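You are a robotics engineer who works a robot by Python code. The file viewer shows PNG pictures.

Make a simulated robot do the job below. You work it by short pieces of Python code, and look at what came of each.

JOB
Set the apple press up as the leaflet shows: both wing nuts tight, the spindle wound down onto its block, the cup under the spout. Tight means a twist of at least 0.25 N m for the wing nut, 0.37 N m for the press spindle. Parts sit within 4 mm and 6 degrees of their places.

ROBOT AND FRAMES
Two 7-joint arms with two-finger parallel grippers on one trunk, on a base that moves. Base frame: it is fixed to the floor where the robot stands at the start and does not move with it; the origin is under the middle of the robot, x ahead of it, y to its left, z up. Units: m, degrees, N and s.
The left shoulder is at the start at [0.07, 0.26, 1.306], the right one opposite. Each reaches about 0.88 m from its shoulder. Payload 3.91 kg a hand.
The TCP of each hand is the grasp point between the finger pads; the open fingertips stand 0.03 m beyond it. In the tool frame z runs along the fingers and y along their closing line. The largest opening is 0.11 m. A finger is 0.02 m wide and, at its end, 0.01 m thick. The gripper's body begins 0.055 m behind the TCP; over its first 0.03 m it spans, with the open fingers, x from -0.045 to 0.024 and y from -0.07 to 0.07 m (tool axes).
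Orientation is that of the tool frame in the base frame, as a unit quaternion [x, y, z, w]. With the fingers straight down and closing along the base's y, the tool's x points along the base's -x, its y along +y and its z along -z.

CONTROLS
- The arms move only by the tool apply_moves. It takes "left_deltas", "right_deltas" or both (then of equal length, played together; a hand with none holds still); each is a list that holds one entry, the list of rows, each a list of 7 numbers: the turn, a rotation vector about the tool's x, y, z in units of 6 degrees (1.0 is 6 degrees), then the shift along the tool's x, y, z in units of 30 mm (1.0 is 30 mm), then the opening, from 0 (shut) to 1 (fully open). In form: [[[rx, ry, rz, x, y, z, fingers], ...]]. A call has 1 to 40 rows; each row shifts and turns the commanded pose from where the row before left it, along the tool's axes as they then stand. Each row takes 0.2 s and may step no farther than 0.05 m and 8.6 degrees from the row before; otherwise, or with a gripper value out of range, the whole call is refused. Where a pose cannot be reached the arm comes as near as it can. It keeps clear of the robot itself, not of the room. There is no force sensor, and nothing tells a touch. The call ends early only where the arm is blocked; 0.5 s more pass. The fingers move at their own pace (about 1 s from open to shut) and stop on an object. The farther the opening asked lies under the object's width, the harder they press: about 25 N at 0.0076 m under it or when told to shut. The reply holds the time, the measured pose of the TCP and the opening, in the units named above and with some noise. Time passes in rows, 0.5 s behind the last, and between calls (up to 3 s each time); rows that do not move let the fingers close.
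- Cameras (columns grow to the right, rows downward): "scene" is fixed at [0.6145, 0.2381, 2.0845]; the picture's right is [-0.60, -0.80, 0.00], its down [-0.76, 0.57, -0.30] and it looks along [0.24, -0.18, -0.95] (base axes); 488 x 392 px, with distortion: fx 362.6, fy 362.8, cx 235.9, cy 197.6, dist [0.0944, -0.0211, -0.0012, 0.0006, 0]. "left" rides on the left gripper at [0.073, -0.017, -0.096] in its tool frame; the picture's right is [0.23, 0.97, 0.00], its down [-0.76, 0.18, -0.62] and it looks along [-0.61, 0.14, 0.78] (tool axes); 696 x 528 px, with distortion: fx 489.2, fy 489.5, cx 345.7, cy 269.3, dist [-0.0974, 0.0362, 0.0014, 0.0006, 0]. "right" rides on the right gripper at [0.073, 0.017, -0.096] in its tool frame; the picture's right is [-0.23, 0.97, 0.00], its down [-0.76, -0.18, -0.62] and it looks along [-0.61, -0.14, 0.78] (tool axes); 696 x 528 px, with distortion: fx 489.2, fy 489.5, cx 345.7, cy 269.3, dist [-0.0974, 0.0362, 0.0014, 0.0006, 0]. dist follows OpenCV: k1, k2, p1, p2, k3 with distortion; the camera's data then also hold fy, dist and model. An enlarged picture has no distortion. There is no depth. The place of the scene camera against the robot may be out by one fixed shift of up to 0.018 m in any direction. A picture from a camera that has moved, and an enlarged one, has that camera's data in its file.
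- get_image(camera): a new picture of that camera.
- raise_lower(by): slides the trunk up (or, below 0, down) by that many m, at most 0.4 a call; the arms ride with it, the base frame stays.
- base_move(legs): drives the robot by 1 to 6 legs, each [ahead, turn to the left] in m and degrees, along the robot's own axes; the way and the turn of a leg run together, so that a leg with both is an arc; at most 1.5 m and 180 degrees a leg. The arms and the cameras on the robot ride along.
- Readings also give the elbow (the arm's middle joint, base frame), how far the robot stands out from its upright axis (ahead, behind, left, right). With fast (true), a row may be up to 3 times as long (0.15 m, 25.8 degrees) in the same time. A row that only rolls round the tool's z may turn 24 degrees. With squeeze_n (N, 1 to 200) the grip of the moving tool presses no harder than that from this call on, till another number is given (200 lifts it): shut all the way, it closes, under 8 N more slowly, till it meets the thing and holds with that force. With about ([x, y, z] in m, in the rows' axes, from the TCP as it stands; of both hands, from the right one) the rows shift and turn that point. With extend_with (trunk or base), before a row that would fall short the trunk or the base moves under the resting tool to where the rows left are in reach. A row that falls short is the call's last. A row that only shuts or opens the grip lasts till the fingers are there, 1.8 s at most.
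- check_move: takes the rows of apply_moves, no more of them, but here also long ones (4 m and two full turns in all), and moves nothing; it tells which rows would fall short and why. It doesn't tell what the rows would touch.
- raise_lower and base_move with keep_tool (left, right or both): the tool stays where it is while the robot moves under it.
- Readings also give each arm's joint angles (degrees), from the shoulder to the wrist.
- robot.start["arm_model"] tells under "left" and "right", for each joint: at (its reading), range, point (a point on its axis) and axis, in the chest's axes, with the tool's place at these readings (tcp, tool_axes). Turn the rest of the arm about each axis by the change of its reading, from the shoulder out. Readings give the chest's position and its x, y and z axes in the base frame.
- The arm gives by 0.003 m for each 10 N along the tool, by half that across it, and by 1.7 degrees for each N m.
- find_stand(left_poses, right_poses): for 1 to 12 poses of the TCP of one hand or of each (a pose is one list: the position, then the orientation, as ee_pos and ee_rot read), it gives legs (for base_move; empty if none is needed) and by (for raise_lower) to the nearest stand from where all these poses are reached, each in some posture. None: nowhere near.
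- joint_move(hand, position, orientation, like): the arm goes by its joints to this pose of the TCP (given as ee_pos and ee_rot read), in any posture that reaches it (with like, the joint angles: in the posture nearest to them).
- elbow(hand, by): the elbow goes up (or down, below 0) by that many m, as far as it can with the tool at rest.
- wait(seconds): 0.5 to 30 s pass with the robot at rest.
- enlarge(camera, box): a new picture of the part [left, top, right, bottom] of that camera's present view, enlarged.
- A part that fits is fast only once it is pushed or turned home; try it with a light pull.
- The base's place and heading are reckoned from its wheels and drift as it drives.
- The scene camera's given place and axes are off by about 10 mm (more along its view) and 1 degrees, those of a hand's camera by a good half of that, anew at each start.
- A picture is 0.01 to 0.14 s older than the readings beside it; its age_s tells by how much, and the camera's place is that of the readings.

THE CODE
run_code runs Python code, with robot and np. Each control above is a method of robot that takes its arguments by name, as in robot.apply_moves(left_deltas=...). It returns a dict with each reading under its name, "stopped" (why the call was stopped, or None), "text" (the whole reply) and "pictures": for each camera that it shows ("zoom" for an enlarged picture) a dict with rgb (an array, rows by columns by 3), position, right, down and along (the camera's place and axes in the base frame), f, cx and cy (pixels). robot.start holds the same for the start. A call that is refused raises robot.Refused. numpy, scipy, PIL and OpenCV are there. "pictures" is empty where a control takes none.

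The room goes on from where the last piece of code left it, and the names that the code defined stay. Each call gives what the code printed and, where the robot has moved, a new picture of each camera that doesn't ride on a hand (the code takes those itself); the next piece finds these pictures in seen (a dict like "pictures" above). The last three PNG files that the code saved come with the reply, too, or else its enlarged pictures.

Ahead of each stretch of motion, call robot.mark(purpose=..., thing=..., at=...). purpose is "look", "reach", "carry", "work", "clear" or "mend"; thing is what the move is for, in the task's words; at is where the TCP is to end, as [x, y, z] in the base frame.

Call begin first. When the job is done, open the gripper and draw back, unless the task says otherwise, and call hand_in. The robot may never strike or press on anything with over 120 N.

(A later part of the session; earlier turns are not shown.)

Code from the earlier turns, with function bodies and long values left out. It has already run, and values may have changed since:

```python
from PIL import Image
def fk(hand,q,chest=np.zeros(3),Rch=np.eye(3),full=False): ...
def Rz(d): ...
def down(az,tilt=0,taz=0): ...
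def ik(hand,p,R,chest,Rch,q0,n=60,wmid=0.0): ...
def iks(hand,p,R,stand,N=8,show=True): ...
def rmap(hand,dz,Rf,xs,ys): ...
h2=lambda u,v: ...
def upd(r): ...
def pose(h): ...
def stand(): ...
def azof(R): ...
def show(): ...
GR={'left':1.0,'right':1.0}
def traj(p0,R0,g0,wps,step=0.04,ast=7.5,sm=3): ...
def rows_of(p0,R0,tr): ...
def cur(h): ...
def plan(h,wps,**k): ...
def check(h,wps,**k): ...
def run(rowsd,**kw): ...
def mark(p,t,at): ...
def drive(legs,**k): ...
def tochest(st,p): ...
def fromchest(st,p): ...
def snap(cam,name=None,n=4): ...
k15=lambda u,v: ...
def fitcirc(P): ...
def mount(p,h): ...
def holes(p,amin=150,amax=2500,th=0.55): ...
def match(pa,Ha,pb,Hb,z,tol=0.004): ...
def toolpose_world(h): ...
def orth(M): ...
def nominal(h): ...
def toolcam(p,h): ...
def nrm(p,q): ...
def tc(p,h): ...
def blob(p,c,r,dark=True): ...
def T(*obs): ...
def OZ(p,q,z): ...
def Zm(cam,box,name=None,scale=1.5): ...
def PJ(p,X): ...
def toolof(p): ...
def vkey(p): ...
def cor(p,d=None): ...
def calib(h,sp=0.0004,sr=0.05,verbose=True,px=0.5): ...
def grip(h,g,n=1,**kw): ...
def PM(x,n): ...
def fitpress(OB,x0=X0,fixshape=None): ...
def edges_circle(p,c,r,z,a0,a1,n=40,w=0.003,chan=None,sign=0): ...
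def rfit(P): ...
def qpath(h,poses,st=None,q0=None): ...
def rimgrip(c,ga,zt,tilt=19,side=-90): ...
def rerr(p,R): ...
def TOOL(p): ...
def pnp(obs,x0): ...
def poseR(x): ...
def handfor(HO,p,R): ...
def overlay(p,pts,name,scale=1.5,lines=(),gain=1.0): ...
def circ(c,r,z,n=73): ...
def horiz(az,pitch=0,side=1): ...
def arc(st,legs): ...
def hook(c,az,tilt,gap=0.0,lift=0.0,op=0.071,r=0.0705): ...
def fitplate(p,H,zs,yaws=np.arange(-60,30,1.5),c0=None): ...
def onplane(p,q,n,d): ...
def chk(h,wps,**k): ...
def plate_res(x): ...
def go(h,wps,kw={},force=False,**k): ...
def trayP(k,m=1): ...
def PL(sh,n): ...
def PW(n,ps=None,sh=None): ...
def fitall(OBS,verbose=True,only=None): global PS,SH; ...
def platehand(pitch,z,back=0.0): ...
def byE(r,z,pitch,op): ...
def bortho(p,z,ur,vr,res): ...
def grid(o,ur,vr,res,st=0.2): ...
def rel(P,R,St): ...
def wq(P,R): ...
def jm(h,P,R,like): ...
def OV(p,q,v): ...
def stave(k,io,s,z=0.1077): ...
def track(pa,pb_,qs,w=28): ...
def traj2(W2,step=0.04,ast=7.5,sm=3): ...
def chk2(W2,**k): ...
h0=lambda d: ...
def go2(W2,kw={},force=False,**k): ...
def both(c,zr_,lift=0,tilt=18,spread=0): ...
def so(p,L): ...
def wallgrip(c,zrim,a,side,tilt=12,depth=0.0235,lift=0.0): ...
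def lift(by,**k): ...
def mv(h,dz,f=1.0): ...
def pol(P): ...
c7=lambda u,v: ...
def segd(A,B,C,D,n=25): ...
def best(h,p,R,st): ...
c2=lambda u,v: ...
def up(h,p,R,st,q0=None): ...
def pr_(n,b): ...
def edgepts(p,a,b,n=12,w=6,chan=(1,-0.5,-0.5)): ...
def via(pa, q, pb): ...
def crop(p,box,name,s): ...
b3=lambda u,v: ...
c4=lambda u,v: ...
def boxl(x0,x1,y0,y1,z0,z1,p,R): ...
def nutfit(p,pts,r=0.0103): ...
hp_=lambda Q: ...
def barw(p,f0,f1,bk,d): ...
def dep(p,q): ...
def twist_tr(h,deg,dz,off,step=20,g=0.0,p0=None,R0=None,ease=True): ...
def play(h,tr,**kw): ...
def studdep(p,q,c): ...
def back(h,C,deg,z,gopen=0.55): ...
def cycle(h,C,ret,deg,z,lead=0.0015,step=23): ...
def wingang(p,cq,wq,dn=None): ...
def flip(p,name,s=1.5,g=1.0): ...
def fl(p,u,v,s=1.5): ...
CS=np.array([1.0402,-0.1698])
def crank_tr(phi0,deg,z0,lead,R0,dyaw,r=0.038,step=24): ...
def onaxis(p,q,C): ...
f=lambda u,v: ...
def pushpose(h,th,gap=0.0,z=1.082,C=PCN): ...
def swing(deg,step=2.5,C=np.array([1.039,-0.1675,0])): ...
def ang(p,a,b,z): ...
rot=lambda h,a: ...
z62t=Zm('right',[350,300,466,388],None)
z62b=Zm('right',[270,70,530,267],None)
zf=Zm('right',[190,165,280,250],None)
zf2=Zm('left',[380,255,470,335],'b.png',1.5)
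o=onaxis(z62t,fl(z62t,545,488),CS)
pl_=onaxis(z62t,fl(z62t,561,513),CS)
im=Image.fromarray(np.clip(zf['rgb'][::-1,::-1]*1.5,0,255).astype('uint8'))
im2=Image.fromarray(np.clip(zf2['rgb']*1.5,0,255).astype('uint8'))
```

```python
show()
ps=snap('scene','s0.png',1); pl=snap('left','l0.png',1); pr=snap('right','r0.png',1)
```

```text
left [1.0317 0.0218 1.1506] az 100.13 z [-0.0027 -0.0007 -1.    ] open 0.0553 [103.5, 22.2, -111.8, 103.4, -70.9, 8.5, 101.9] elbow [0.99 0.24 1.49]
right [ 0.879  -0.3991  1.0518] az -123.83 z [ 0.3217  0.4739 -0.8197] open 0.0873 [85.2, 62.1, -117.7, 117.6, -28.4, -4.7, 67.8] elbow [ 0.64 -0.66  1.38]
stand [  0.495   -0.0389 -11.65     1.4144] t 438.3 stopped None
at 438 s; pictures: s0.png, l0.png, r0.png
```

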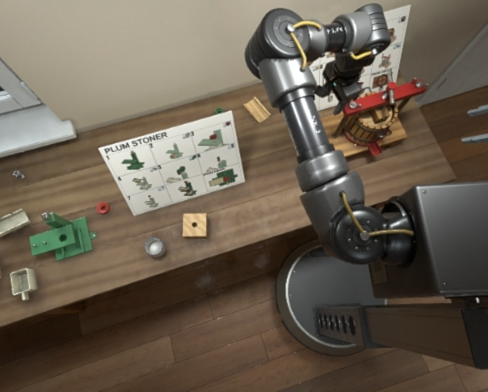

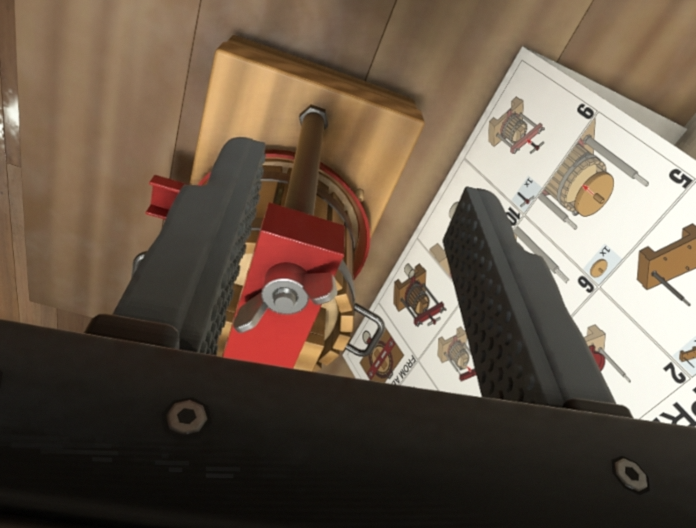

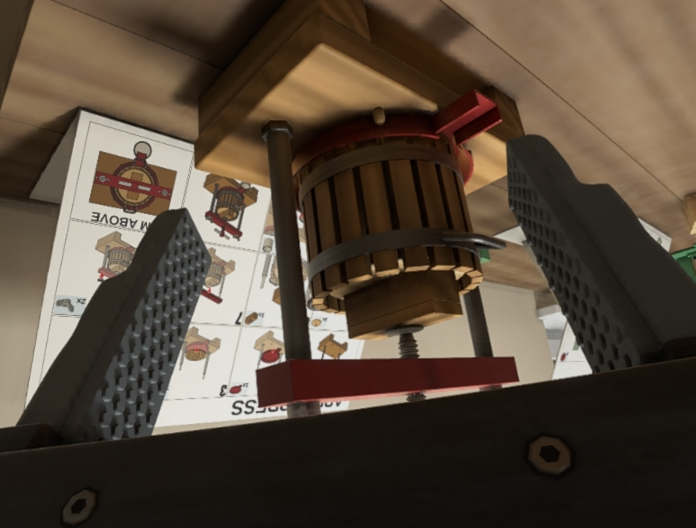

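```python
zc=Zm('scene',[135,205,217,271],'zc.png',2)
zt=Zm('right',[345,280,465,410],None,1.5); flip(zt,'zt.png',g=1.6)
zsp=Zm('right',[380,20,580,172],None,1.5); flip(zsp,'zsp.png',g=1.3)
print(zc['rgb'].shape, zt['rgb'].shape, zsp['rgb'].shape)
```

```text
(392, 488, 3) (524, 696, 3) (524, 696, 3)
at 438 s; pictures: zc.png, zt.png, zsp.png
```

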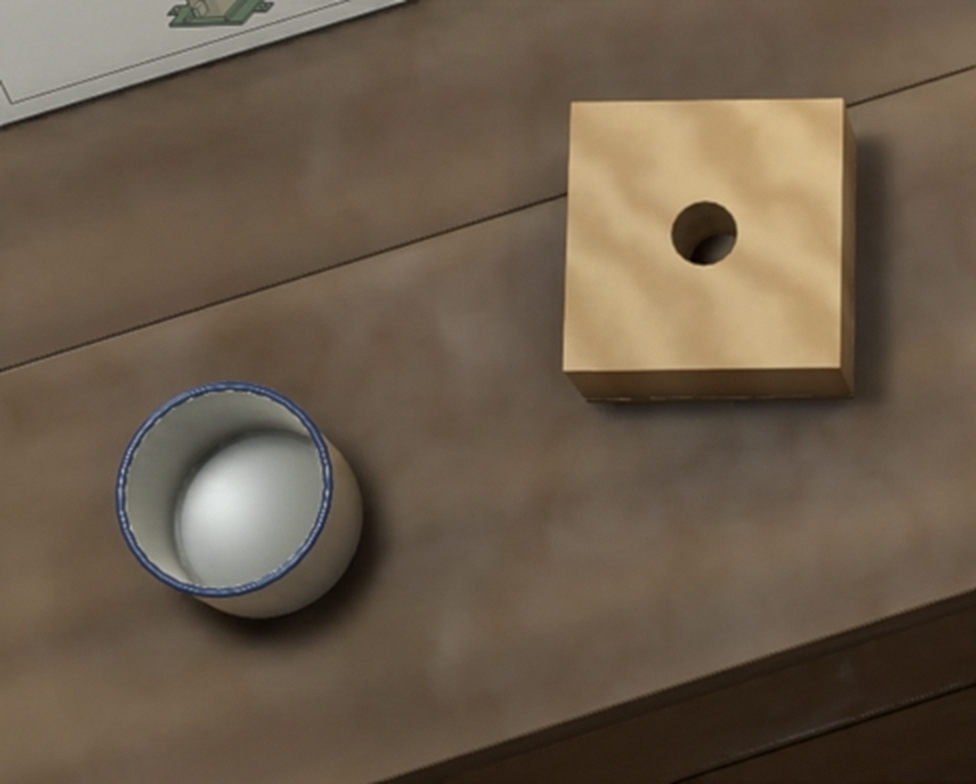

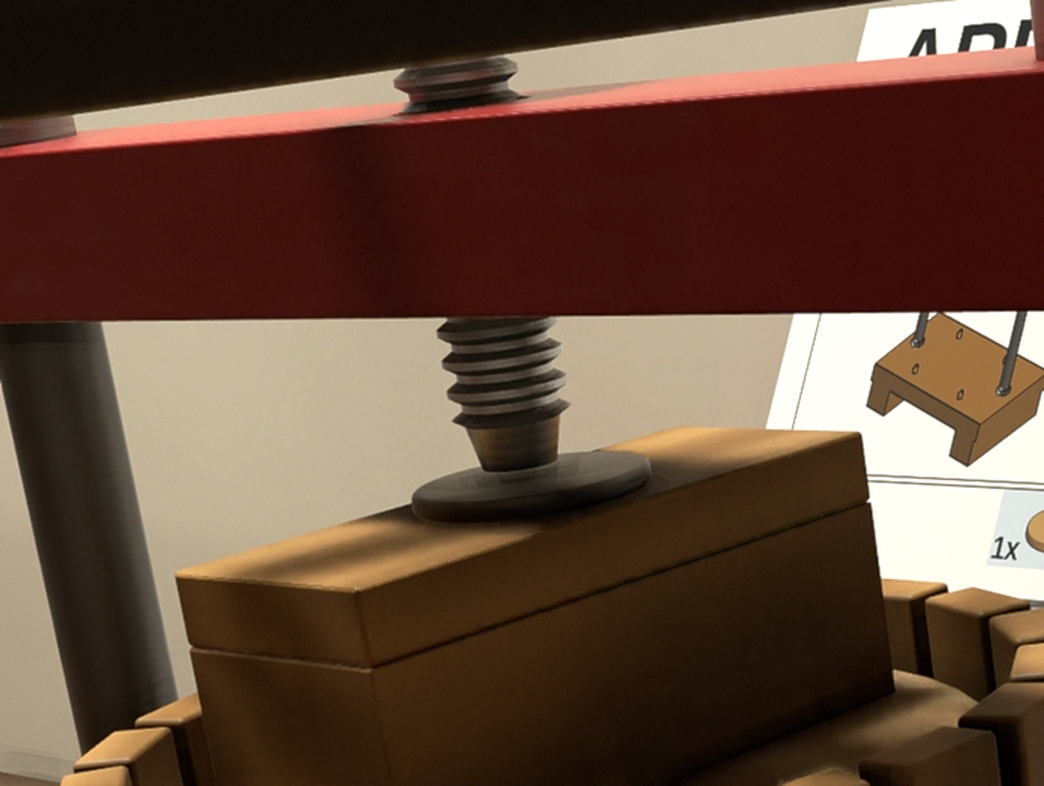

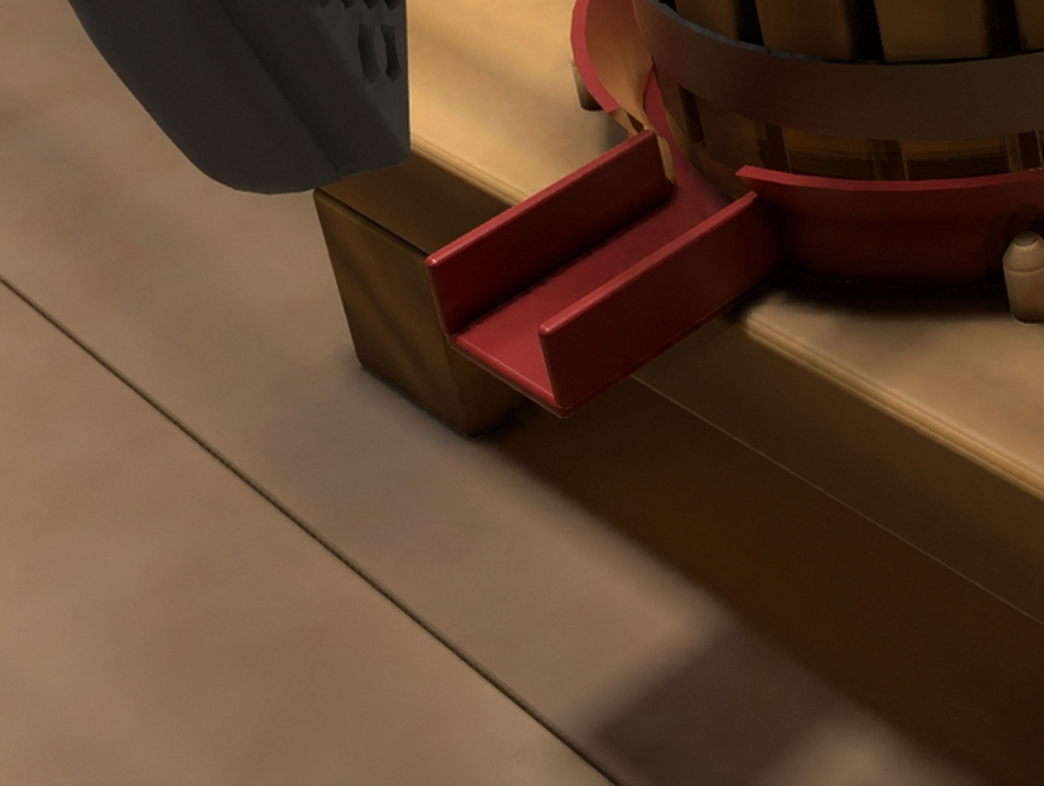

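```python
cr=OZ(zc,c2(224,489),0.856); hh=OZ(zc,c2(704,233),0.849)
print(cr,hh,cr-hh)
HC=[OZ(zc,c2(*q),0.849) for q in [(571,102),(843,98),(840,367),(563,371)]]
print(np.round(np.array(HC)-hh,4))
d=(Rz(-2.3)@(cr-hh)); d2=(Rz(2.3)@(cr-hh)); print(d,d2)
print('rimR',np.linalg.norm(OZ(zc,c2(116,489),0.856)-OZ(zc,c2(332,489),0.856))/2)
for t,a in [(45,10),(45,25),(45,40),(50,20)]:
    print('pick',t,a)
    qpath('left',[((1.0,0.10,1.145),down(90,5,60)),((0.90,0.33,1.08),down(60,20,45)),((0.78,0.58,0.96),down(a,t,a)),((0.805,0.663,0.842),down(a,t,a)),((0.80,0.60,0.93),down(a,t,a)),((0.82,0.2,0.90),down(0,t,0)),((0.83,-0.1,0.86),down(-5,t,-5)),((0.914,-0.1745,0.842),down(-5,t,-5))])
print([j['range'] for j in robot.start['arm_model']['left']['joints']] if 'joints' in robot.start['arm_model']['left'] else robot.start['arm_model']['left'])
```

```text
[0.7578 0.6377 0.856 ] [0.7914 0.4868 0.849 ] [-0.0337  0.1509  0.007 ]
[[ 0.0499  0.0273  0.    ]
 [ 0.0273 -0.05    0.    ]
 [-0.0501 -0.0274  0.    ]
 [-0.0275  0.0499  0.    ]]
[-0.0276  0.1522  0.007 ] [-0.0397  0.1495  0.007 ]
rimR 0.031043759732596925
pick 45 10
[1.    0.1   1.145] e 0.0000 [ 107.   30. -118.  118.  -71.    3.   97.] elb [0.97 0.3  1.5 ] j5 [0.98 0.08 1.41]
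[0.9  0.33 1.08] e 0.0000 [ 101.   61. -132.  143.  -81.  -36.   65.] elb [0.88 0.47 1.43] j5 [0.88 0.26 1.33]
[0.78 0.58 0.96] e 0.0000 [  10.   87. -122.   98.   68.  -21.  -84.] elb [0.68 0.57 1.36] j5 [0.59 0.58 1.15]
[0.805 0.663 0.842] e 0.0000 [ -8.  67. -99.  51.  55.  -9. -58.] elb [0.66 0.54 1.24] j5 [0.62 0.64 1.04]
[0.8  0.6  0.93] e 0.0000 [-12.  84. -93.  89.  60. -18. -79.] elb [0.67 0.57 1.35] j5 [0.62 0.59 1.12]
[0.82 0.2  0.9 ] e 0.0000 [ -20.   39.  -61.  122.   70.  -41. -166.] elb [0.57 0.43 1.12] j5 [0.61 0.21 1.04]
[ 0.83 -0.1   0.86] e 0.0159 [   5.   -0.  -85.   82.   80.  -50. -166.] elb [0.65 0.16 1.04] j5 [ 0.63 -0.06  0.98]
[ 0.914 -0.174  0.842] e 0.0000 [  24.   -6.  -97.   64.   57.  -67. -132.] elb [0.75 0.1  1.07] j5 [ 0.73 -0.11  0.96]
pick 45 25
[1.    0.1   1.145] e 0.0000 [ 107.   30. -118.  118.  -71.    3.   97.] elb [0.97 0.3  1.5 ] j5 [0.98 0.08 1.41]
[0.9  0.33 1.08] e 0.0000 [ 101.   61. -132.  143.  -81.  -36.   65.] elb [0.88 0.47 1.43] j5 [0.88 0.26 1.33]
[0.78 0.58 0.96] e 0.0000 [  14.   86. -123.  105.   67.  -35.  -79.] elb [0.69 0.57 1.36] j5 [0.6  0.55 1.15]
[0.805 0.663 0.842] e 0.0000 [  -3.   71. -101.   64.   48.  -23.  -54.] elb [0.67 0.54 1.26] j5 [0.64 0.61 1.04]
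[0.8  0.6  0.93] e 0.0000 [ -9.  84. -93.  96.  56. -32. -73.] elb [0.68 0.57 1.35] j5 [0.63 0.56 1.12]
[0.82 0.2  0.9 ] e 0.0000 [ -20.   39.  -61.  122.   70.  -41. -166.] elb [0.57 0.43 1.12] j5 [0.61 0.21 1.04]
[ 0.83 -0.1   0.86] e 0.0159 [   5.   -0.  -85.   82.   80.  -50. -166.] elb [0.65 0.16 1.04] j5 [ 0.63 -0.06  0.98]
[ 0.914 -0.174  0.842] e 0.0000 [  24.   -6.  -97.   64.   57.  -67. -132.] elb [0.75 0.1  1.07] j5 [ 0.73 -0.11  0.96]
pick 45 40
[1.    0.1   1.145] e 0.0000 [ 107.   30. -118.  118.  -71.    3.   97.] elb [0.97 0.3  1.5 ] j5 [0.98 0.08 1.41]
[0.9  0.33 1.08] e 0.0000 [ 101.   61. -132.  143.  -81.  -36.   65.] elb [0.88 0.47 1.43] j5 [0.88 0.26 1.33]
[0.78 0.58 0.96] e 0.0000 [  16.   87. -120.  110.   61.  -49.  -71.] elb [0.69 0.57 1.36] j5 [0.62 0.52 1.14]
[0.805 0.663 0.842] e 0.0000 [   2.   73. -100.   72.   38.  -35.  -45.] elb [0.69 0.55 1.27] j5 [0.66 0.59 1.04]
[0.8  0.6  0.93] e 0.0000 [ -4.  85. -93. 102.  48. -46. -63.] elb [0.69 0.57 1.35] j5 [0.65 0.54 1.12]
[0.82 0.2  0.9 ] e 0.0000 [ -20.   38.  -60.  122.   69.  -41. -166.] elb [0.57 0.43 1.12] j5 [0.61 0.21 1.04]
[ 0.83 -0.1   0.86] e 0.0164 [   5.   -0.  -84.   82.   80.  -49. -166.] elb [0.65 0.16 1.04] j5 [ 0.63 -0.06  0.98]
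[ 0.914 -0.174  0.842] e 0.0000 [  24.   -6.  -96.   64.   58.  -67. -132.] elb [0.75 0.1  1.07] j5 [ 0.73 -0.11  0.96]
pick 50 20
[1.    0.1   1.145] e 0.0000 [ 107.   30. -118.  118.  -71.    3.   97.] elb [0.97 0.3  1.5 ] j5 [0.98 0.08 1.41]
[0.9  0.33 1.08] e 0.0000 [ 101.   61. -132.  143.  -81.  -36.   65.] elb [0.88 0.47 1.43] j5 [0.88 0.26 1.33]
[0.78 0.58 0.96] e 0.0000 [   5.   83. -118.  100.   77.  -32.  -85.] elb [0.68 0.57 1.34] j5 [0.58 0.55 1.13]
[0.805 0.663 0.842] e 0.0000 [ -8.  66. -98.  56.  56. -21. -57.] elb [0.66 0.54 1.24] j5 [0.62 0.62 1.02]
[0.8  0.6  0.93] e 0.0000 [-14.  81. -91.  91.  65. -29. -79.] elb [0.67 0.57 1.33] j5 [0.61 0.57 1.1 ]
[0.82 0.2  0.9 ] e 0.0000 [ -21.   37.  -61.  119.   70.  -34. -165.] elb [0.56 0.43 1.11] j5 [0.6  0.21 1.03]
[ 0.83 -0.1   0.86] e 0.0138 [   4.   -1.  -85.   79.   81.  -42. -165.] elb [0.63 0.16 1.04] j5 [ 0.61 -0.06  0.97]
[ 0.914 -0.174  0.842] e 0.0000 [  21.   -8.  -96.   59.   64.  -60. -137.] elb [0.73 0.09 1.07] j5 [ 0.71 -0.11  0.95]
{'at': [108.46, 29.46, -106.51, 87.07, -83.65, 16.35, 146.2], 'range': [[-66.0, 170.0], [-23.0, 147.0], [-147.0, 147.0], [2.0, 144.0], [-84.0, 84.0], [-115.0, 115.0], [-172.0, 172.0]], 'point': [[0.0698, 0.1878, 0.0001], [0.0698, 0.2601, 0.0001], [0.1635, 0.316, 0.0314], [0.3989, 0.4204, 0.1008], [0.558, 0.2493, 0.0849], [0.5761, 0.2614, 0.0105], [0.5761, 0.2614, -0.0445]], 'axis': [[0.0, -1.0, 0.0], [-0.3169, 0.0, 0.9485], [-0.8258, -0.4919, -0.2759], [0.1712, 0.2475, -0.9536], [-0.7973, -0.5339, -0.2817], [-0.5564, 0.8309, -0.0002], [-0.0003, 0.0001, 1.0]], 'slides': [False, False, False, False, False, False, False], 'tcp': [0.5762, 0.2614, -0.1795], 'tool_axes': [[-1.0, -0.0001, -0.0003], [-0.0001, 1.0, -0.0001], [0.0003, -0.0001, -1.0]]}
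at 438 s; pictures: none, as the robot has not moved
```

```python
CUP=np.array([0.849,0.509,0])+np.array([-0.037,0.150,0]);print(CUP)
for t,a,b in [(25,10,-10),(25,-20,-10),(25,40,-20),(30,0,-20)]:
    print('pick',t,a)
    qpath('left',[((1.0,0.10,1.145),down(110,5,60)),((0.92,0.33,1.09),down(130,10,45)),((0.82,0.55,1.0),down(a+170,t-5,a)),((0.785,0.655,0.92),down(a+180,t,a)),((0.812,0.659,0.842),down(a+180,t,a)),((0.80,0.62,0.92),down(a+180,t,a)),((0.82,0.4,0.92),down(a/2+180,t,a/2)),((0.83,0.15,0.90),down(b+180,t,b)),((0.85,-0.1,0.86),down(b+180,t,b)),((0.914,-0.1745,0.842),down(b+180,t,b))])
```

```text
[0.812 0.659 0.   ]
pick 25 10
[1.    0.1   1.145] e 0.0000 [ 107.   30. -118.  118.  -71.    3.  117.] elb [0.97 0.3  1.5 ] j5 [0.98 0.08 1.41]
[0.92 0.33 1.09] e 0.0000 [  99.   71. -119.  135.  -78.  -21.  115.] elb [0.83 0.51 1.42] j5 [0.91 0.3  1.35]
[0.82 0.55 1.  ] e 0.0000 [  87.  115. -129.  113.  -30.  -18.   88.] elb [0.55 0.58 1.4 ] j5 [0.73 0.56 1.25]
[0.785 0.655 0.92 ] e 0.0000 [ 126.  134. -136.   81.  -45.   -9.   58.] elb [0.49 0.52 1.25] j5 [0.67 0.64 1.16]
[0.812 0.659 0.842] e 0.0000 [ 150.  141. -133.   59.  -52.  -17.   32.] elb [0.55 0.48 1.16] j5 [0.68 0.65 1.07]
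[0.8  0.62 0.92] e 0.0000 [ 133.  140. -132.   87.  -53.  -19.   57.] elb [0.48 0.5  1.21] j5 [0.67 0.62 1.15]
[0.82 0.4  0.92] e 0.0288 [ 137.  145. -145.  121.  -61.  -42.   80.] elb [0.48 0.47 1.18] j5 [0.71 0.46 1.16]
[0.83 0.15 0.9 ] e 0.1911 [ 139.  145. -145.  142.  -76.  -33.   92.] elb [0.49 0.46 1.17] j5 [0.71 0.4  1.22]
[ 0.85 -0.1   0.86] e 0.4107 [ 142.  145. -145.  142.  -76.  -19.   93.] elb [0.5  0.46 1.16] j5 [0.72 0.4  1.23]
[ 0.914 -0.174  0.842] e 0.4891 [ 146.  145. -145.  142.  -76.  -17.   94.] elb [0.52 0.46 1.15] j5 [0.73 0.4  1.23]
pick 25 -20
[1.    0.1   1.145] e 0.0000 [ 107.   30. -118.  118.  -71.    3.  117.] elb [0.97 0.3  1.5 ] j5 [0.98 0.08 1.41]
[0.92 0.33 1.09] e 0.0000 [  99.   71. -119.  135.  -78.  -21.  115.] elb [0.83 0.51 1.42] j5 [0.91 0.3  1.35]
[0.82 0.55 1.  ] e 0.0000 [  89.  115. -128.  106.  -33.   -2.   57.] elb [0.55 0.58 1.4 ] j5 [0.73 0.58 1.25]
[0.785 0.655 0.92 ] e 0.0000 [ 131.  129. -137.   66.  -58.    6.   25.] elb [0.53 0.54 1.25] j5 [0.68 0.69 1.16]
[0.812 0.659 0.842] e 0.0000 [ 162.  132. -131.   30.  -67.  -13.  -11.] elb [0.62 0.5  1.18] j5 [0.69 0.7  1.08]
[0.8  0.62 0.92] e 0.0000 [ 137.  135. -130.   73.  -66.   -6.   25.] elb [0.52 0.51 1.22] j5 [0.69 0.66 1.16]
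[0.82 0.4  0.92] e 0.0200 [ 137.  146. -144.  118.  -61.  -34.   64.] elb [0.48 0.46 1.18] j5 [0.71 0.48 1.16]
[0.83 0.15 0.9 ] e 0.1946 [ 139.  146. -144.  141.  -76.  -31.   91.] elb [0.49 0.46 1.17] j5 [0.71 0.41 1.22]
[ 0.85 -0.1   0.86] e 0.4152 [ 142.  146. -144.  141.  -76.  -18.   92.] elb [0.5  0.46 1.16] j5 [0.72 0.4  1.23]
[ 0.914 -0.174  0.842] e 0.4934 [ 146.  146. -144.  141.  -76.  -16.   93.] elb [0.52 0.46 1.15] j5 [0.73 0.4  1.23]
pick 25 40
[1.    0.1   1.145] e 0.0000 [ 107.   30. -118.  118.  -71.    3.  117.] elb [0.97 0.3  1.5 ] j5 [0.98 0.08 1.41]
[0.92 0.33 1.09] e 0.0000 [  99.   71. -119.  135.  -78.  -21.  115.] elb [0.83 0.51 1.42] j5 [0.91 0.3  1.35]
[0.82 0.55 1.  ] e 0.0000 [  79.  108. -126.  116.  -32.  -31.  127.] elb [0.6  0.58 1.41] j5 [0.76 0.53 1.25]
[0.785 0.655 0.92 ] e 0.0000 [  30.   93. -118.   91.   14.  -18.  138.] elb [0.69 0.57 1.4 ] j5 [0.7  0.61 1.17]
[0.812 0.659 0.842] e 0.0000 [  9.  80. -95.  75.  12. -15. 141.] elb [0.7  0.56 1.32] j5 [0.73 0.61 1.09]
[0.8  0.62 0.92] e 0.0000 [  5.  92. -89.  97.  11. -24. 138.] elb [0.69 0.57 1.4 ] j5 [0.72 0.58 1.17]
[0.82 0.4  0.92] e 0.0000 [  5.  82. -81. 123.  14. -53. 109.] elb [0.7  0.56 1.33] j5 [0.72 0.43 1.14]
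[0.83 0.15 0.9 ] e 0.0000 [ 10.  53. -77. 126.  11. -68.  64.] elb [0.72 0.47 1.17] j5 [0.74 0.25 1.08]
[ 0.85 -0.1   0.86] e 0.0000 [ 20.  14. -82.  99.  17. -81.  58.] elb [0.76 0.23 1.06] j5 [0.76 0.   1.03]
[ 0.914 -0.174  0.842] e 0.0000 [ 21.   0. -69.  78.   8. -72.  53.] elb [0.75 0.15 1.06] j5 [ 0.81 -0.07  1.02]
pick 30 0
[1.    0.1   1.145] e 0.0000 [ 107.   30. -118.  118.  -71.    3.  117.] elb [0.97 0.3  1.5 ] j5 [0.98 0.08 1.41]
[0.92 0.33 1.09] e 0.0000 [  99.   71. -119.  135.  -78.  -21.  115.] elb [0.83 0.51 1.42] j5 [0.91 0.3  1.35]
[0.82 0.55 1.  ] e 0.0000 [  95.  120. -133.  111.  -28.  -13.   72.] elb [0.52 0.57 1.38] j5 [0.71 0.57 1.24]
[0.785 0.655 0.92 ] e 0.0000 [ 126.  135. -136.   77.  -44.    1.   46.] elb [0.49 0.52 1.25] j5 [0.65 0.65 1.15]
[0.812 0.659 0.842] e 0.0000 [ 151.  140. -132.   52.  -54.   -8.   19.] elb [0.56 0.48 1.16] j5 [0.67 0.66 1.07]
[0.8  0.62 0.92] e 0.0000 [ 133.  141. -130.   83.  -53.  -10.   43.] elb [0.48 0.49 1.21] j5 [0.66 0.63 1.15]
[0.82 0.4  0.92] e 0.0377 [ 133.  146. -144.  120.  -54.  -36.   70.] elb [0.46 0.46 1.19] j5 [0.69 0.47 1.16]
[0.83 0.15 0.9 ] e 0.1895 [ 135.  146. -144.  142.  -69.  -28.   77.] elb [0.47 0.46 1.18] j5 [0.69 0.41 1.22]
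[ 0.85 -0.1   0.86] e 0.4094 [ 138.  146. -144.  142.  -69.  -16.   78.] elb [0.48 0.46 1.17] j5 [0.7  0.41 1.22]
[ 0.914 -0.174  0.842] e 0.4887 [ 142.  146. -144.  142.  -69.  -14.   79.] elb [0.5  0.46 1.16] j5 [0.71 0.4  1.23]
at 438 s; pictures: none, as the robot has not moved
```

```python
def route(t,a,b):
    Rp=down(a+180,t,a);Rq=down(b+180,t,b)
    G=np.array([CUP[0],CUP[1],0.842]);zt_=Rp[:,2]
    w1=[((0.99,0.12,1.14),down(120,5,60),0.07),((0.90,0.36,1.05),down(165,15,50),0.09),(G-0.085*zt_,Rp,0.1)]
    w2=[(G,Rp,0.1)]
    w3=[(G+[0,-0.01,0.06],Rp,0.1),((0.80,0.42,0.93),down(a/2+180,t,a/2),0.1),((0.83,0.10,0.89),Rq,0.1),((0.85,-0.13,0.85),Rq,0.1),((0.914,-0.1745,0.845),Rq,0.1)]
    return w1,w2,w3
for t,a,b in [(25,40,-15),(25,50,-15),(25,30,-15),(30,45,-15)]:
    w1,w2,w3=route(t,a,b)
    p,R=cur('left');tr=traj(p,R,GR['left'],w1+w2+w3,step=0.075,ast=14,sm=1);rows=rows_of(p,R,tr)
    print(t,a,b,len(rows),robot.check_move(left_deltas=[rows[:40]])['text'][:600])
```

```text
25 40 -15 23 every row is in reach
25 50 -15 24 every row is in reach
25 30 -15 24 every row is in reach
30 45 -15 24 every row is in reach
at 438 s; pictures: scene
```

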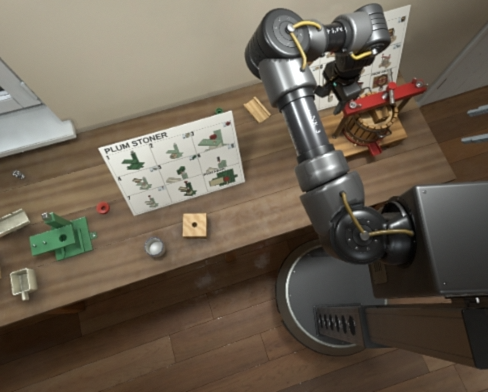

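```python
tC,aC,bC=25,42,-15
Rp=down(aC+180,tC,aC);G=np.array([CUP[0],CUP[1],0.842])
mark('reach','cup',G)
r=go('left',[((0.99,0.12,1.14),down(120,5,60),0.6),((0.90,0.36,1.05),down(167,15,50),0.8),(G-0.08*Rp[:,2],Rp,0.88)],step=0.045,ast=8)
show();pl=snap('left','l0.png',1)
```

```text
err mm [ 2.8  2.4 -0.6] deg [-0.09 -0.03 -0.16] open 0.0962
left [0.7896 0.6388 0.9139] az -138.13 z [ 0.3153  0.2805 -0.9066] open 0.0962 [55.4, 90.9, -141.8, 92.8, 12.5, -21.8, 139.5] elbow [0.69 0.57 1.39]
right [ 0.8788 -0.3988  1.0517] az -123.83 z [ 0.3217  0.4739 -0.8197] open 0.0873 [82.8, 62.0, -115.9, 116.7, -28.5, -5.0, 66.9] elbow [ 0.64 -0.66  1.38]
stand [  0.495   -0.0389 -11.65     1.4225] t 442.8 stopped None
at 443 s; pictures: scene, l0.png
```

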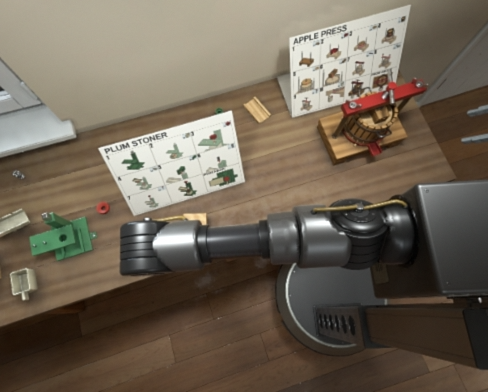

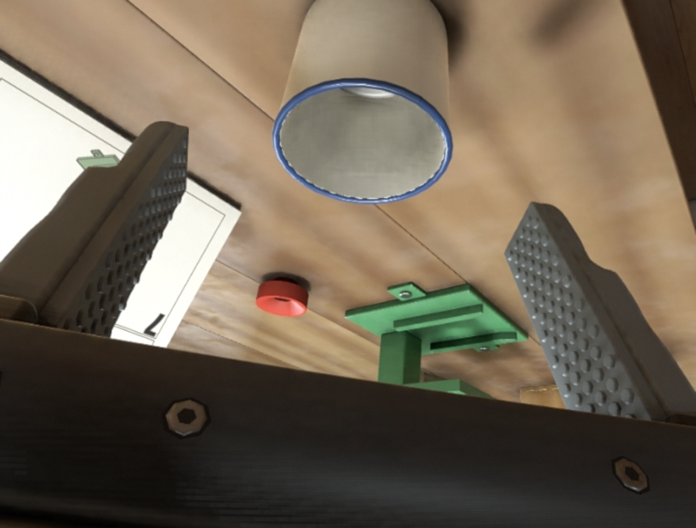

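```python
from scipy.optimize import least_squares
def rimpts(p,box=None):
    im=p['rgb'].astype(int);m=(im[...,2]-im[...,0]>22)&(im[...,2]>im[...,1]+8)
    if box is not None:
        mm=np.zeros_like(m);mm[box[1]:box[3],box[0]:box[2]]=1;m&=mm
    ys,xs=np.nonzero(m);return np.c_[xs,ys].astype(float)
pl=snap('left',None,4)
q=rimpts(pl,[250,50,480,230]);print(len(q))
for z in (0.850,0.853,0.856,0.859):
    P=np.array([OZ(pl,x,z) for x in q[::3]]);print(z,fitcirc(P))
zc=Zm('left',[250,0,490,220],'zc.png',1.5)
print(pose('left')[0],cur('left')[0])
```

```text
2911
0.85 (array([0.817 , 0.6669]), np.float64(0.031996224139394), np.float64(0.0008421169720752331))
0.853 (array([0.8148, 0.6642]), np.float64(0.031211367275928447), np.float64(0.0008214601194887407))
0.856 (array([0.8126, 0.6615]), np.float64(0.030426510412483093), np.float64(0.0008008032669022524))
0.859 (array([0.8104, 0.6589]), np.float64(0.02964165354899962), np.float64(0.0007801464143157656))
[0.7896 0.6388 0.9139] [0.7869 0.6364 0.9145]
at 443 s; pictures: zc.png
```

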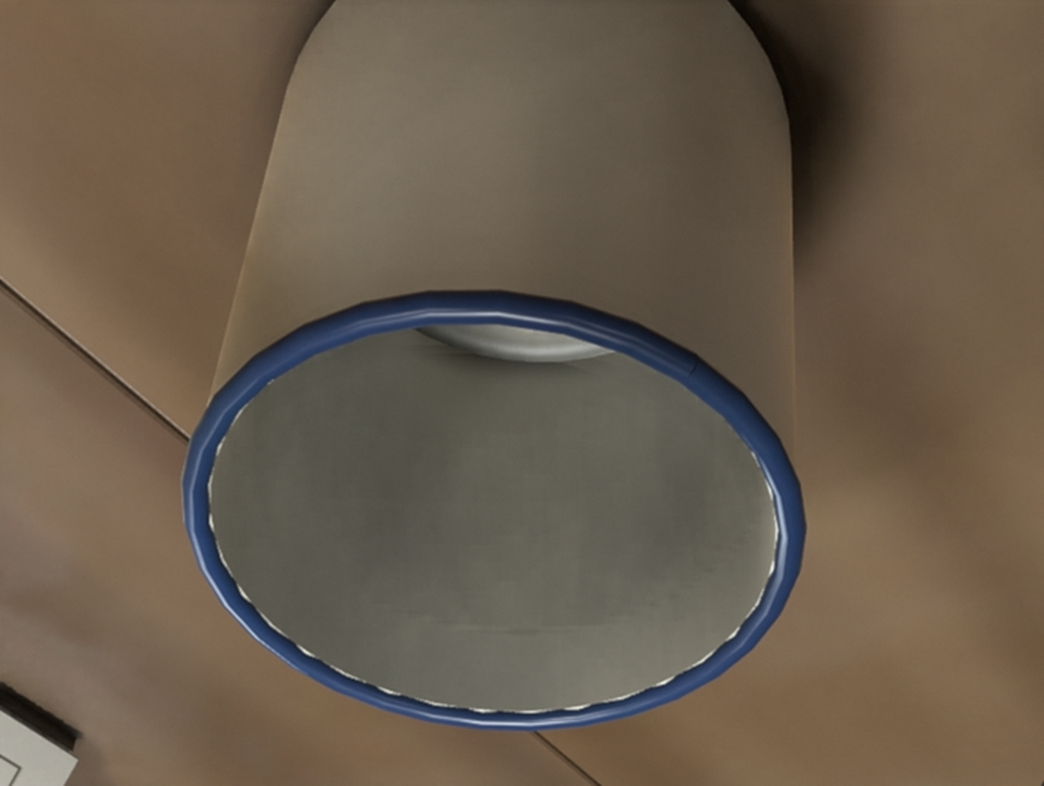

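```python
F=np.array([OZ(zc,k15(*x),0.801) for x in [(333,2),(316,28),(300,55),(730,2),(754,38),(778,75),(788,118)]]);print(fitcirc(F))
qq=rimpts(zc,[100,180,560,500])
for z in (0.853,0.856,0.859,0.862):
    P=np.array([OZ(zc,x,z) for x in qq[::20]]);print(z,fitcirc(P))
print(cor(zc)['position'],cor(pl)['position'],pl['sd'])
p,R=cur('left');print(p+R@np.array([0.073,-0.017,-0.096]))
```

```text
(array([0.8115, 0.6604]), np.float64(0.029622476834280438), np.float64(0.0001434320252821608))
0.853 (array([0.815 , 0.6645]), np.float64(0.031337308073677725), np.float64(0.0008091961086927203))
0.856 (array([0.8128, 0.6618]), np.float64(0.0305492842390908), np.float64(0.0007888476531386844))
0.859 (array([0.8106, 0.6591]), np.float64(0.02976126040448667), np.float64(0.0007684991975846554))
0.862 (array([0.8084, 0.6564]), np.float64(0.028973236569868728), np.float64(0.0007481507420306273))
[0.7275 0.558  0.9723] [0.7275 0.558  0.9723] [0. 0. 0.]
[0.7189 0.5523 0.9707]
at 443 s; pictures: none, as the robot has not moved
```

```python
G=np.array([0.8102,0.6592,0.841])
mark('reach','cup',G)
r=go('left',[(G,Rp,0.80)],step=0.03)
r=run({'left':[[0,0,0,0,0,0,0.0]]},squeeze_n=15)
show();pl=snap('left','l0.png',2)
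```

```text
err mm [2.  0.4 1. ] deg [-0.27  0.28 -0.17] open 0.0923
left [0.8118 0.66   0.8419] az -138.29 z [ 0.3167  0.2853 -0.9046] open 0.0582 [32.5, 77.9, -126.7, 74.3, 15.8, -16.4, 149.8] elbow [0.73 0.55 1.32]
right [ 0.8788 -0.3988  1.0518] az -123.83 z [ 0.3217  0.4739 -0.8197] open 0.0873 [83.7, 62.5, -115.3, 117.6, -29.7, -4.8, 67.7] elbow [ 0.63 -0.66  1.38]
stand [  0.495   -0.0389 -11.65     1.4134] t 446.6 stopped None
at 447 s; pictures: scene, l0.png
```

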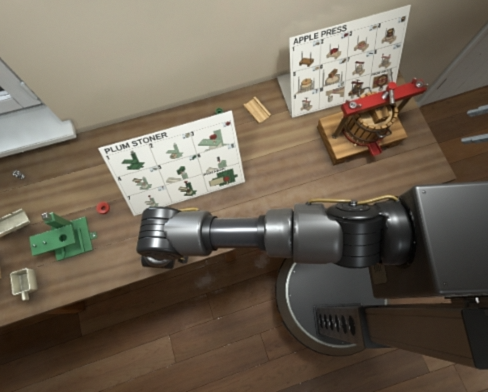

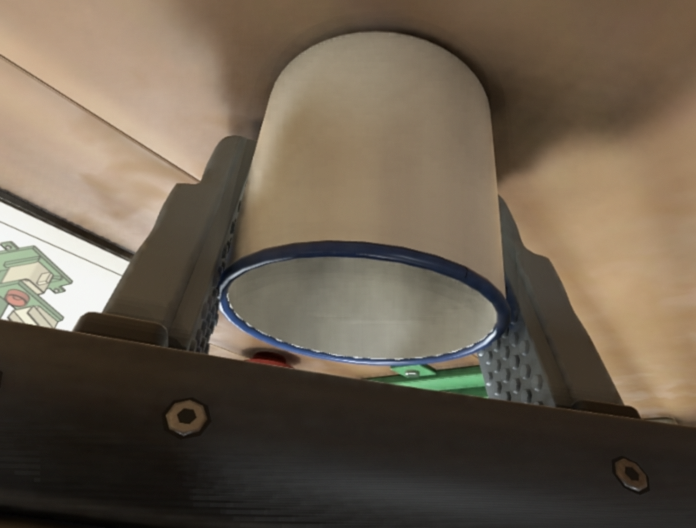

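```python
q=rimpts(pl,[200,220,530,380]);print(len(q))
for z in (0.855,0.8575,0.860):
    P=np.array([OZ(pl,x,z) for x in q[::5]]);print(z,fitcirc(P))
F=np.array([OZ(pl,x,0.801) for x in [(275,80),(300,54),(335,37),(378,31),(420,38),(455,57),(484,88)]]);print(fitcirc(F))
print(pose('left')[0],cur('left')[0])
pl_pick=pl
# press in the right camera
tipTL=fl(zsp,430,260);tipTR=fl(zsp,545,329);tipBL=fl(zsp,450,343);tipBR=fl(zsp,562,417)
legs=[fl(zsp,358,360),fl(zsp,470,436)]
print([OZ(zsp,x,0.801).round(4) for x in legs])
for z in (0.866,0.869,0.872): print(z,OZ(zsp,tipBL,z).round(4),OZ(zsp,tipBR,z).round(4))
for z in (0.880,0.883,0.886): print(z,OZ(zsp,tipTL,z).round(4),OZ(zsp,tipTR,z).round(4))
zs=Zm('scene',[305,60,435,170],'zs.png',2)
pr=snap('right',None,2);flip(pr,'r0.png',g=1.2)
```

```text
2035
0.855 (array([0.8146, 0.6675]), np.float64(0.03208892224272847), np.float64(0.0011896575347183087))
0.8575 (array([0.8107, 0.6624]), np.float64(0.030169645600320934), np.float64(0.0011185027012354711))
0.86 (array([0.8068, 0.6572]), np.float64(0.02825036895794604), np.float64(0.0010473478677523636))
(array([0.8102, 0.6618]), np.float64(0.030103758224754196), np.float64(0.00014477283273718207))
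[0.8118 0.66   0.8419] [0.8102 0.6592 0.841 ]
[array([ 0.9479, -0.0415,  0.801 ]), array([ 0.9505, -0.0838,  0.801 ])]
0.866 [ 0.927  -0.1501  0.866 ] [ 0.9286 -0.1819  0.866 ]
0.869 [ 0.9254 -0.1546  0.869 ] [ 0.927  -0.1859  0.869 ]
0.872 [ 0.9237 -0.1591  0.872 ] [ 0.9253 -0.19    0.872 ]
0.88 [ 0.928  -0.1482  0.88  ] [ 0.9299 -0.1803  0.88  ]
0.883 [ 0.9262 -0.153   0.883 ] [ 0.9282 -0.1847  0.883 ]
0.886 [ 0.9244 -0.1578  0.886 ] [ 0.9264 -0.189   0.886 ]
at 447 s; pictures: zs.png, r0.png
```

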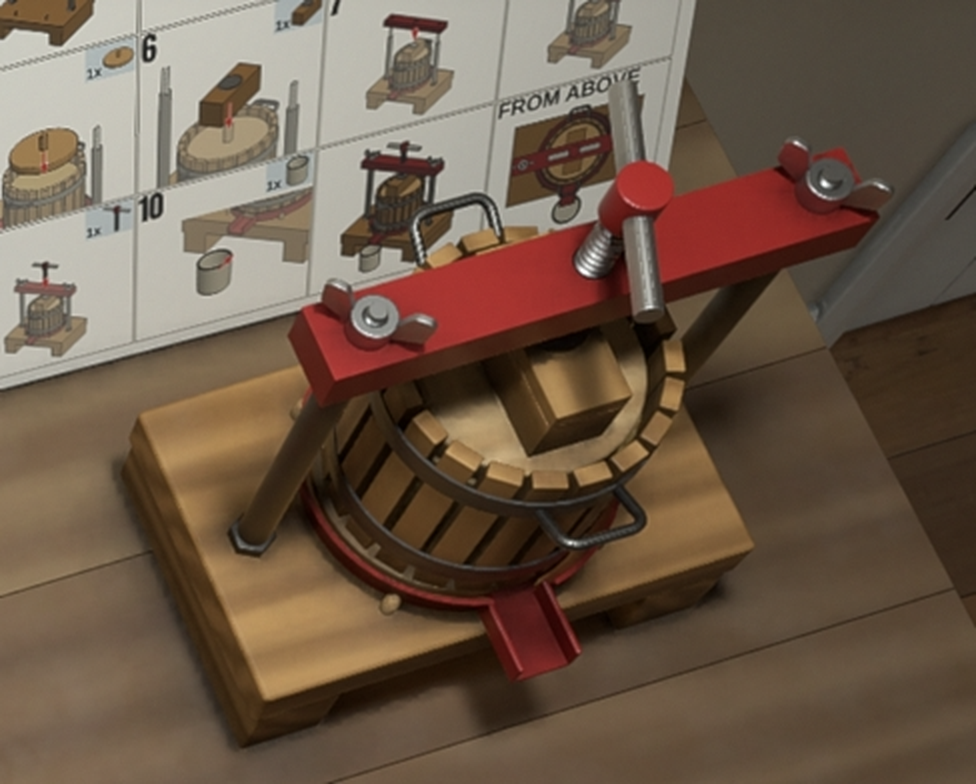

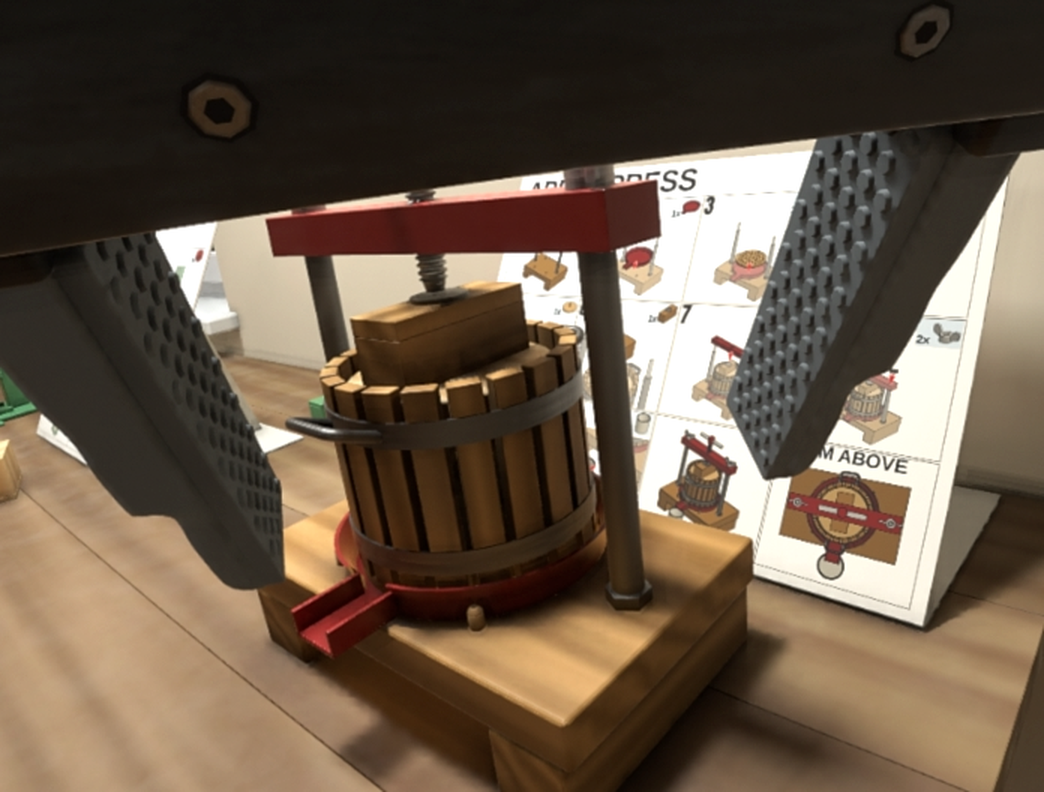

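```python
bC=-10
Rq=down(bC+180,tC,bC)
TG=np.array([0.914,-0.1745,0.841]);fw=Rz(3.1)@np.array([1.,0,0])
mark('carry','cup',TG)
wp=[((0.809,0.650,0.915),Rp,0.0,0.03),((0.81,0.42,0.93),down(205,tC,25),0.0),((0.83,0.08,0.89),down(178,tC,-2),0.0),((0.852,-0.13,0.856),Rq,0.0,0.035),(TG-0.045*fw+[0,0,0.006],Rq,0.0,0.025)]
print(chk('left',wp,step=0.042))
r=go('left',wp,step=0.042)
show();pl=snap('left',None,2);flip(pl,'l0.png');pr=snap('right',None,2);flip(pr,'r0.png',g=1.2)
```

```text
(27, "left hand would fall short: row 23, 25 (row 23: the arm would meet the robot's body; short by 0.022 m and 1.0 degrees; another posture of the arm reaches the last pose; with extend_with the robot looks for a place from which the rows are in reach)")
Traceback (most recent call last):
  File "code251", line 7, in <module>
    r=go('left',wp,step=0.042)
  File "code61", line 7, in go
    if 'every row is in reach' not in t: raise RuntimeError('not moved: '+t)
                                         ^^^^^^^^^^^^^^^^^^^^^^^^^^^^^^^^^^^
RuntimeError: not moved: left hand would fall short: row 23, 25 (row 23: the arm would meet the robot's body; short by 0.022 m and 1.0 degrees; another posture of the arm reaches the last pose; with extend_with the robot looks for a place from which the rows are in reach)
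at 447 s; pictures: scene
```

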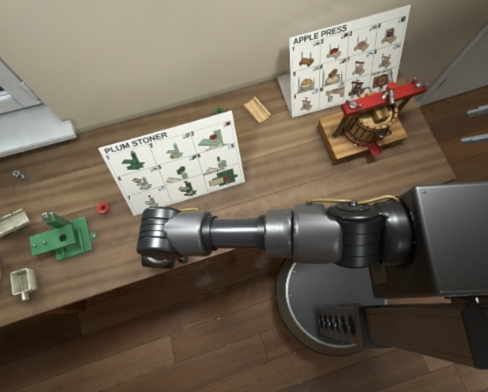

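```python
def carry(b,pre=0.04,u2=0.86):
    Rq=down(b+180,tC,b)
    return [((0.809,0.650,0.915),Rp,0.0,0.03),((0.83,0.42,0.93),down(200,tC,20),0.0),((u2,0.08,0.89),down(180+b+5,tC,b+5),0.0),((u2+0.005,-0.13,0.856),Rq,0.0,0.035),(TG-pre*fw+[0,0,0.006],Rq,0.0,0.025)],Rq
for b in (-10,-20,-30,-40):
    for u2 in (0.85,0.865):
        wp,Rq=carry(b,0.04,u2);print(b,u2,chk('left',wp+[(TG+[0,0,0.004],Rq,0.0,0.02),(TG+[-0.04,0,0.06],Rq,0.8,0.04)],step=0.042))
```

```text
-10 0.85 (31, 'every row is in reach')
-10 0.865 (30, 'every row is in reach')
-20 0.85 (31, 'every row is in reach')
-20 0.865 (30, 'every row is in reach')
-30 0.85 (31, 'every row is in reach')
-30 0.865 (30, 'every row is in reach')
-40 0.85 (31, 'every row is in reach')
-40 0.865 (30, 'every row is in reach')
at 447 s; pictures: scene
```

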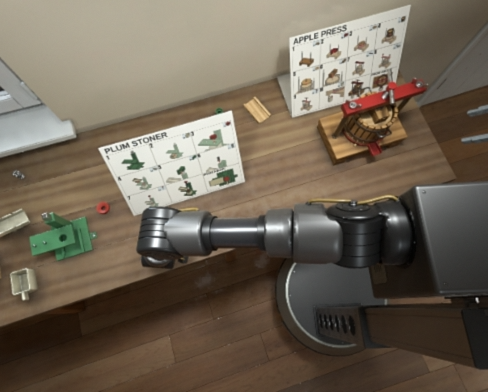

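```python
bC=-15
wp,Rq=carry(bC,0.04,0.863)
mark('carry','cup',TG)
r=go('left',wp,step=0.042)
show();pl=snap('left',None,2);flip(pl,'l0.png');pr=snap('right',None,2);flip(pr,'r0.png',g=1.2)
```

```text
err mm [0.7 2.4 1.3] deg [-0.09  0.    0.09] open 0.0582
left [ 0.8748 -0.1742  0.8483] az 165.13 z [ 0.4083 -0.1102 -0.9062] open 0.0582 [33.4, 0.8, -83.1, 79.7, -37.5, -75.7, 116.9] elbow [0.82 0.13 1.1 ]
right [ 0.879  -0.3994  1.0514] az -123.83 z [ 0.3217  0.4739 -0.8197] open 0.0873 [83.7, 62.5, -115.3, 117.6, -29.7, -4.8, 67.7] elbow [ 0.64 -0.66  1.38]
stand [  0.495   -0.0389 -11.65     1.4139] t 452.4 stopped None
at 452 s; pictures: scene, l0.png, r0.png
```

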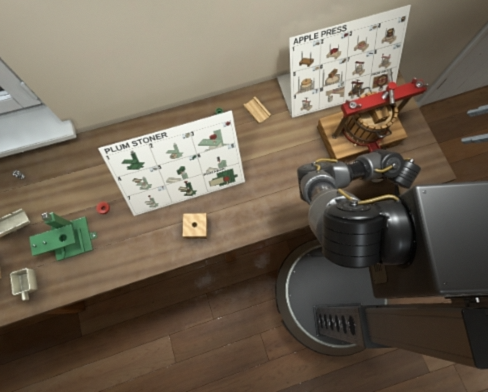

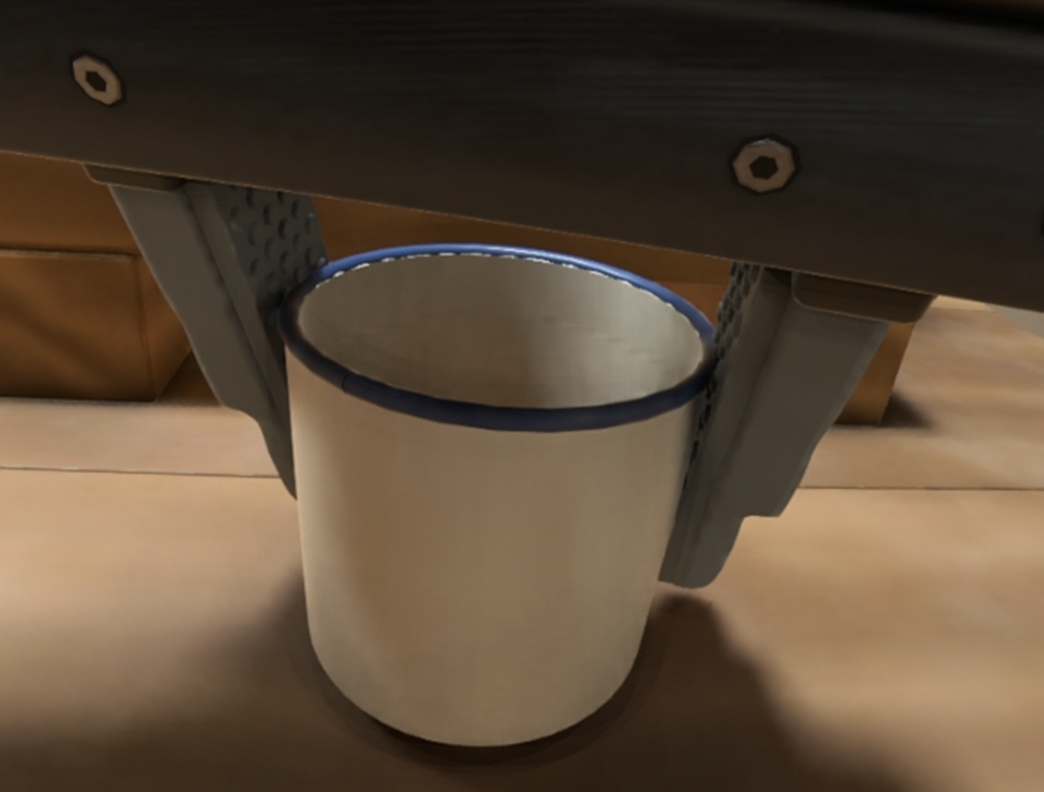

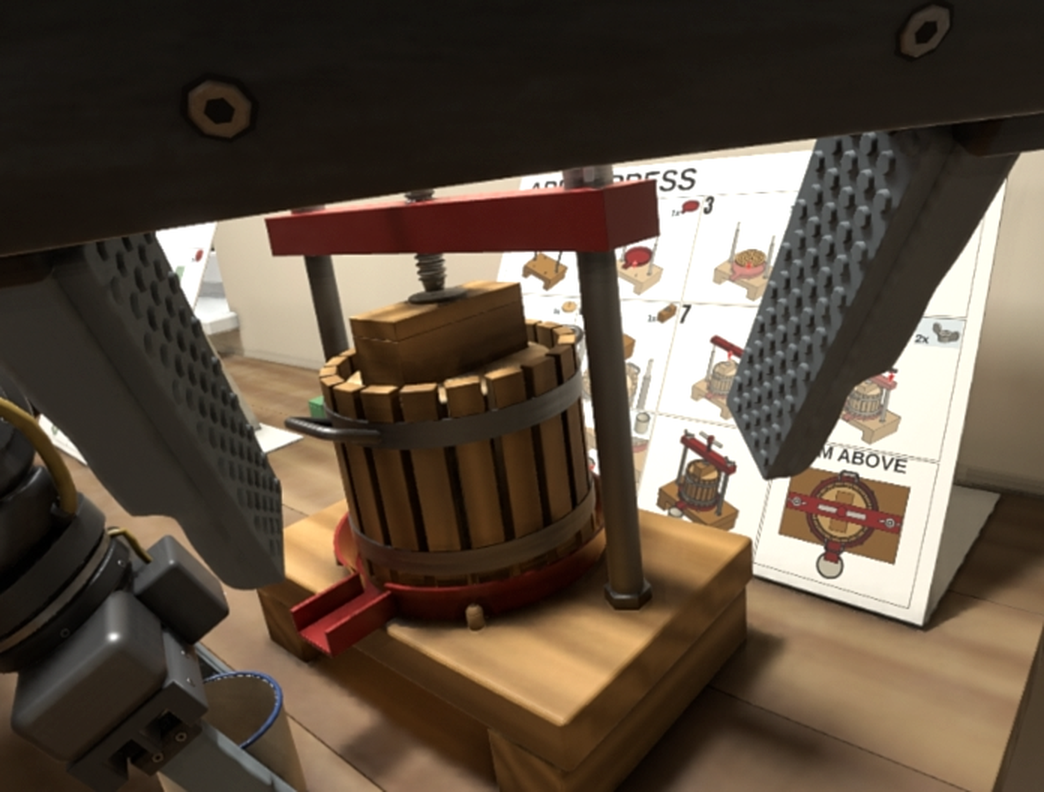

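```python
for z in (0.865,0.869,0.873):
    B=[OZ(zs,c2(*x),z) for x in [(262,700),(752,545),(138,413)]];print(z,'W',np.linalg.norm(B[0]-B[1]),'D',np.linalg.norm(B[0]-B[2]))
Ls=[OZ(zs,c2(*x),0.801) for x in [(243,745),(321,720),(612,628),(702,600)]];print(np.round(Ls,4),[np.linalg.norm(Ls[i]-Ls[0]).round(4) for i in (1,2,3)])
za=Zm('left',[520,190,690,320],None);flip(za,'za.png',g=1.6)
zb=Zm('left',[50,190,220,320],None);flip(zb,'zb.png',g=1.6)
zr=Zm('right',[420,0,620,152],None);flip(zr,'zr.png',g=1.4)
```

```text
0.865 W 0.27023577556761663 D 0.16954668871499676
0.869 W 0.2693516431865361 D 0.16899198156238882
0.873 W 0.26846751080545583 D 0.16843727440978096
[[ 0.8701 -0.0735  0.801 ]
 [ 0.8712 -0.1179  0.801 ]
 [ 0.8745 -0.2854  0.801 ]
 [ 0.8753 -0.3378  0.801 ]] [np.float64(0.0444), np.float64(0.2119), np.float64(0.2643)]
at 452 s; pictures: za.png, zb.png, zr.png
```

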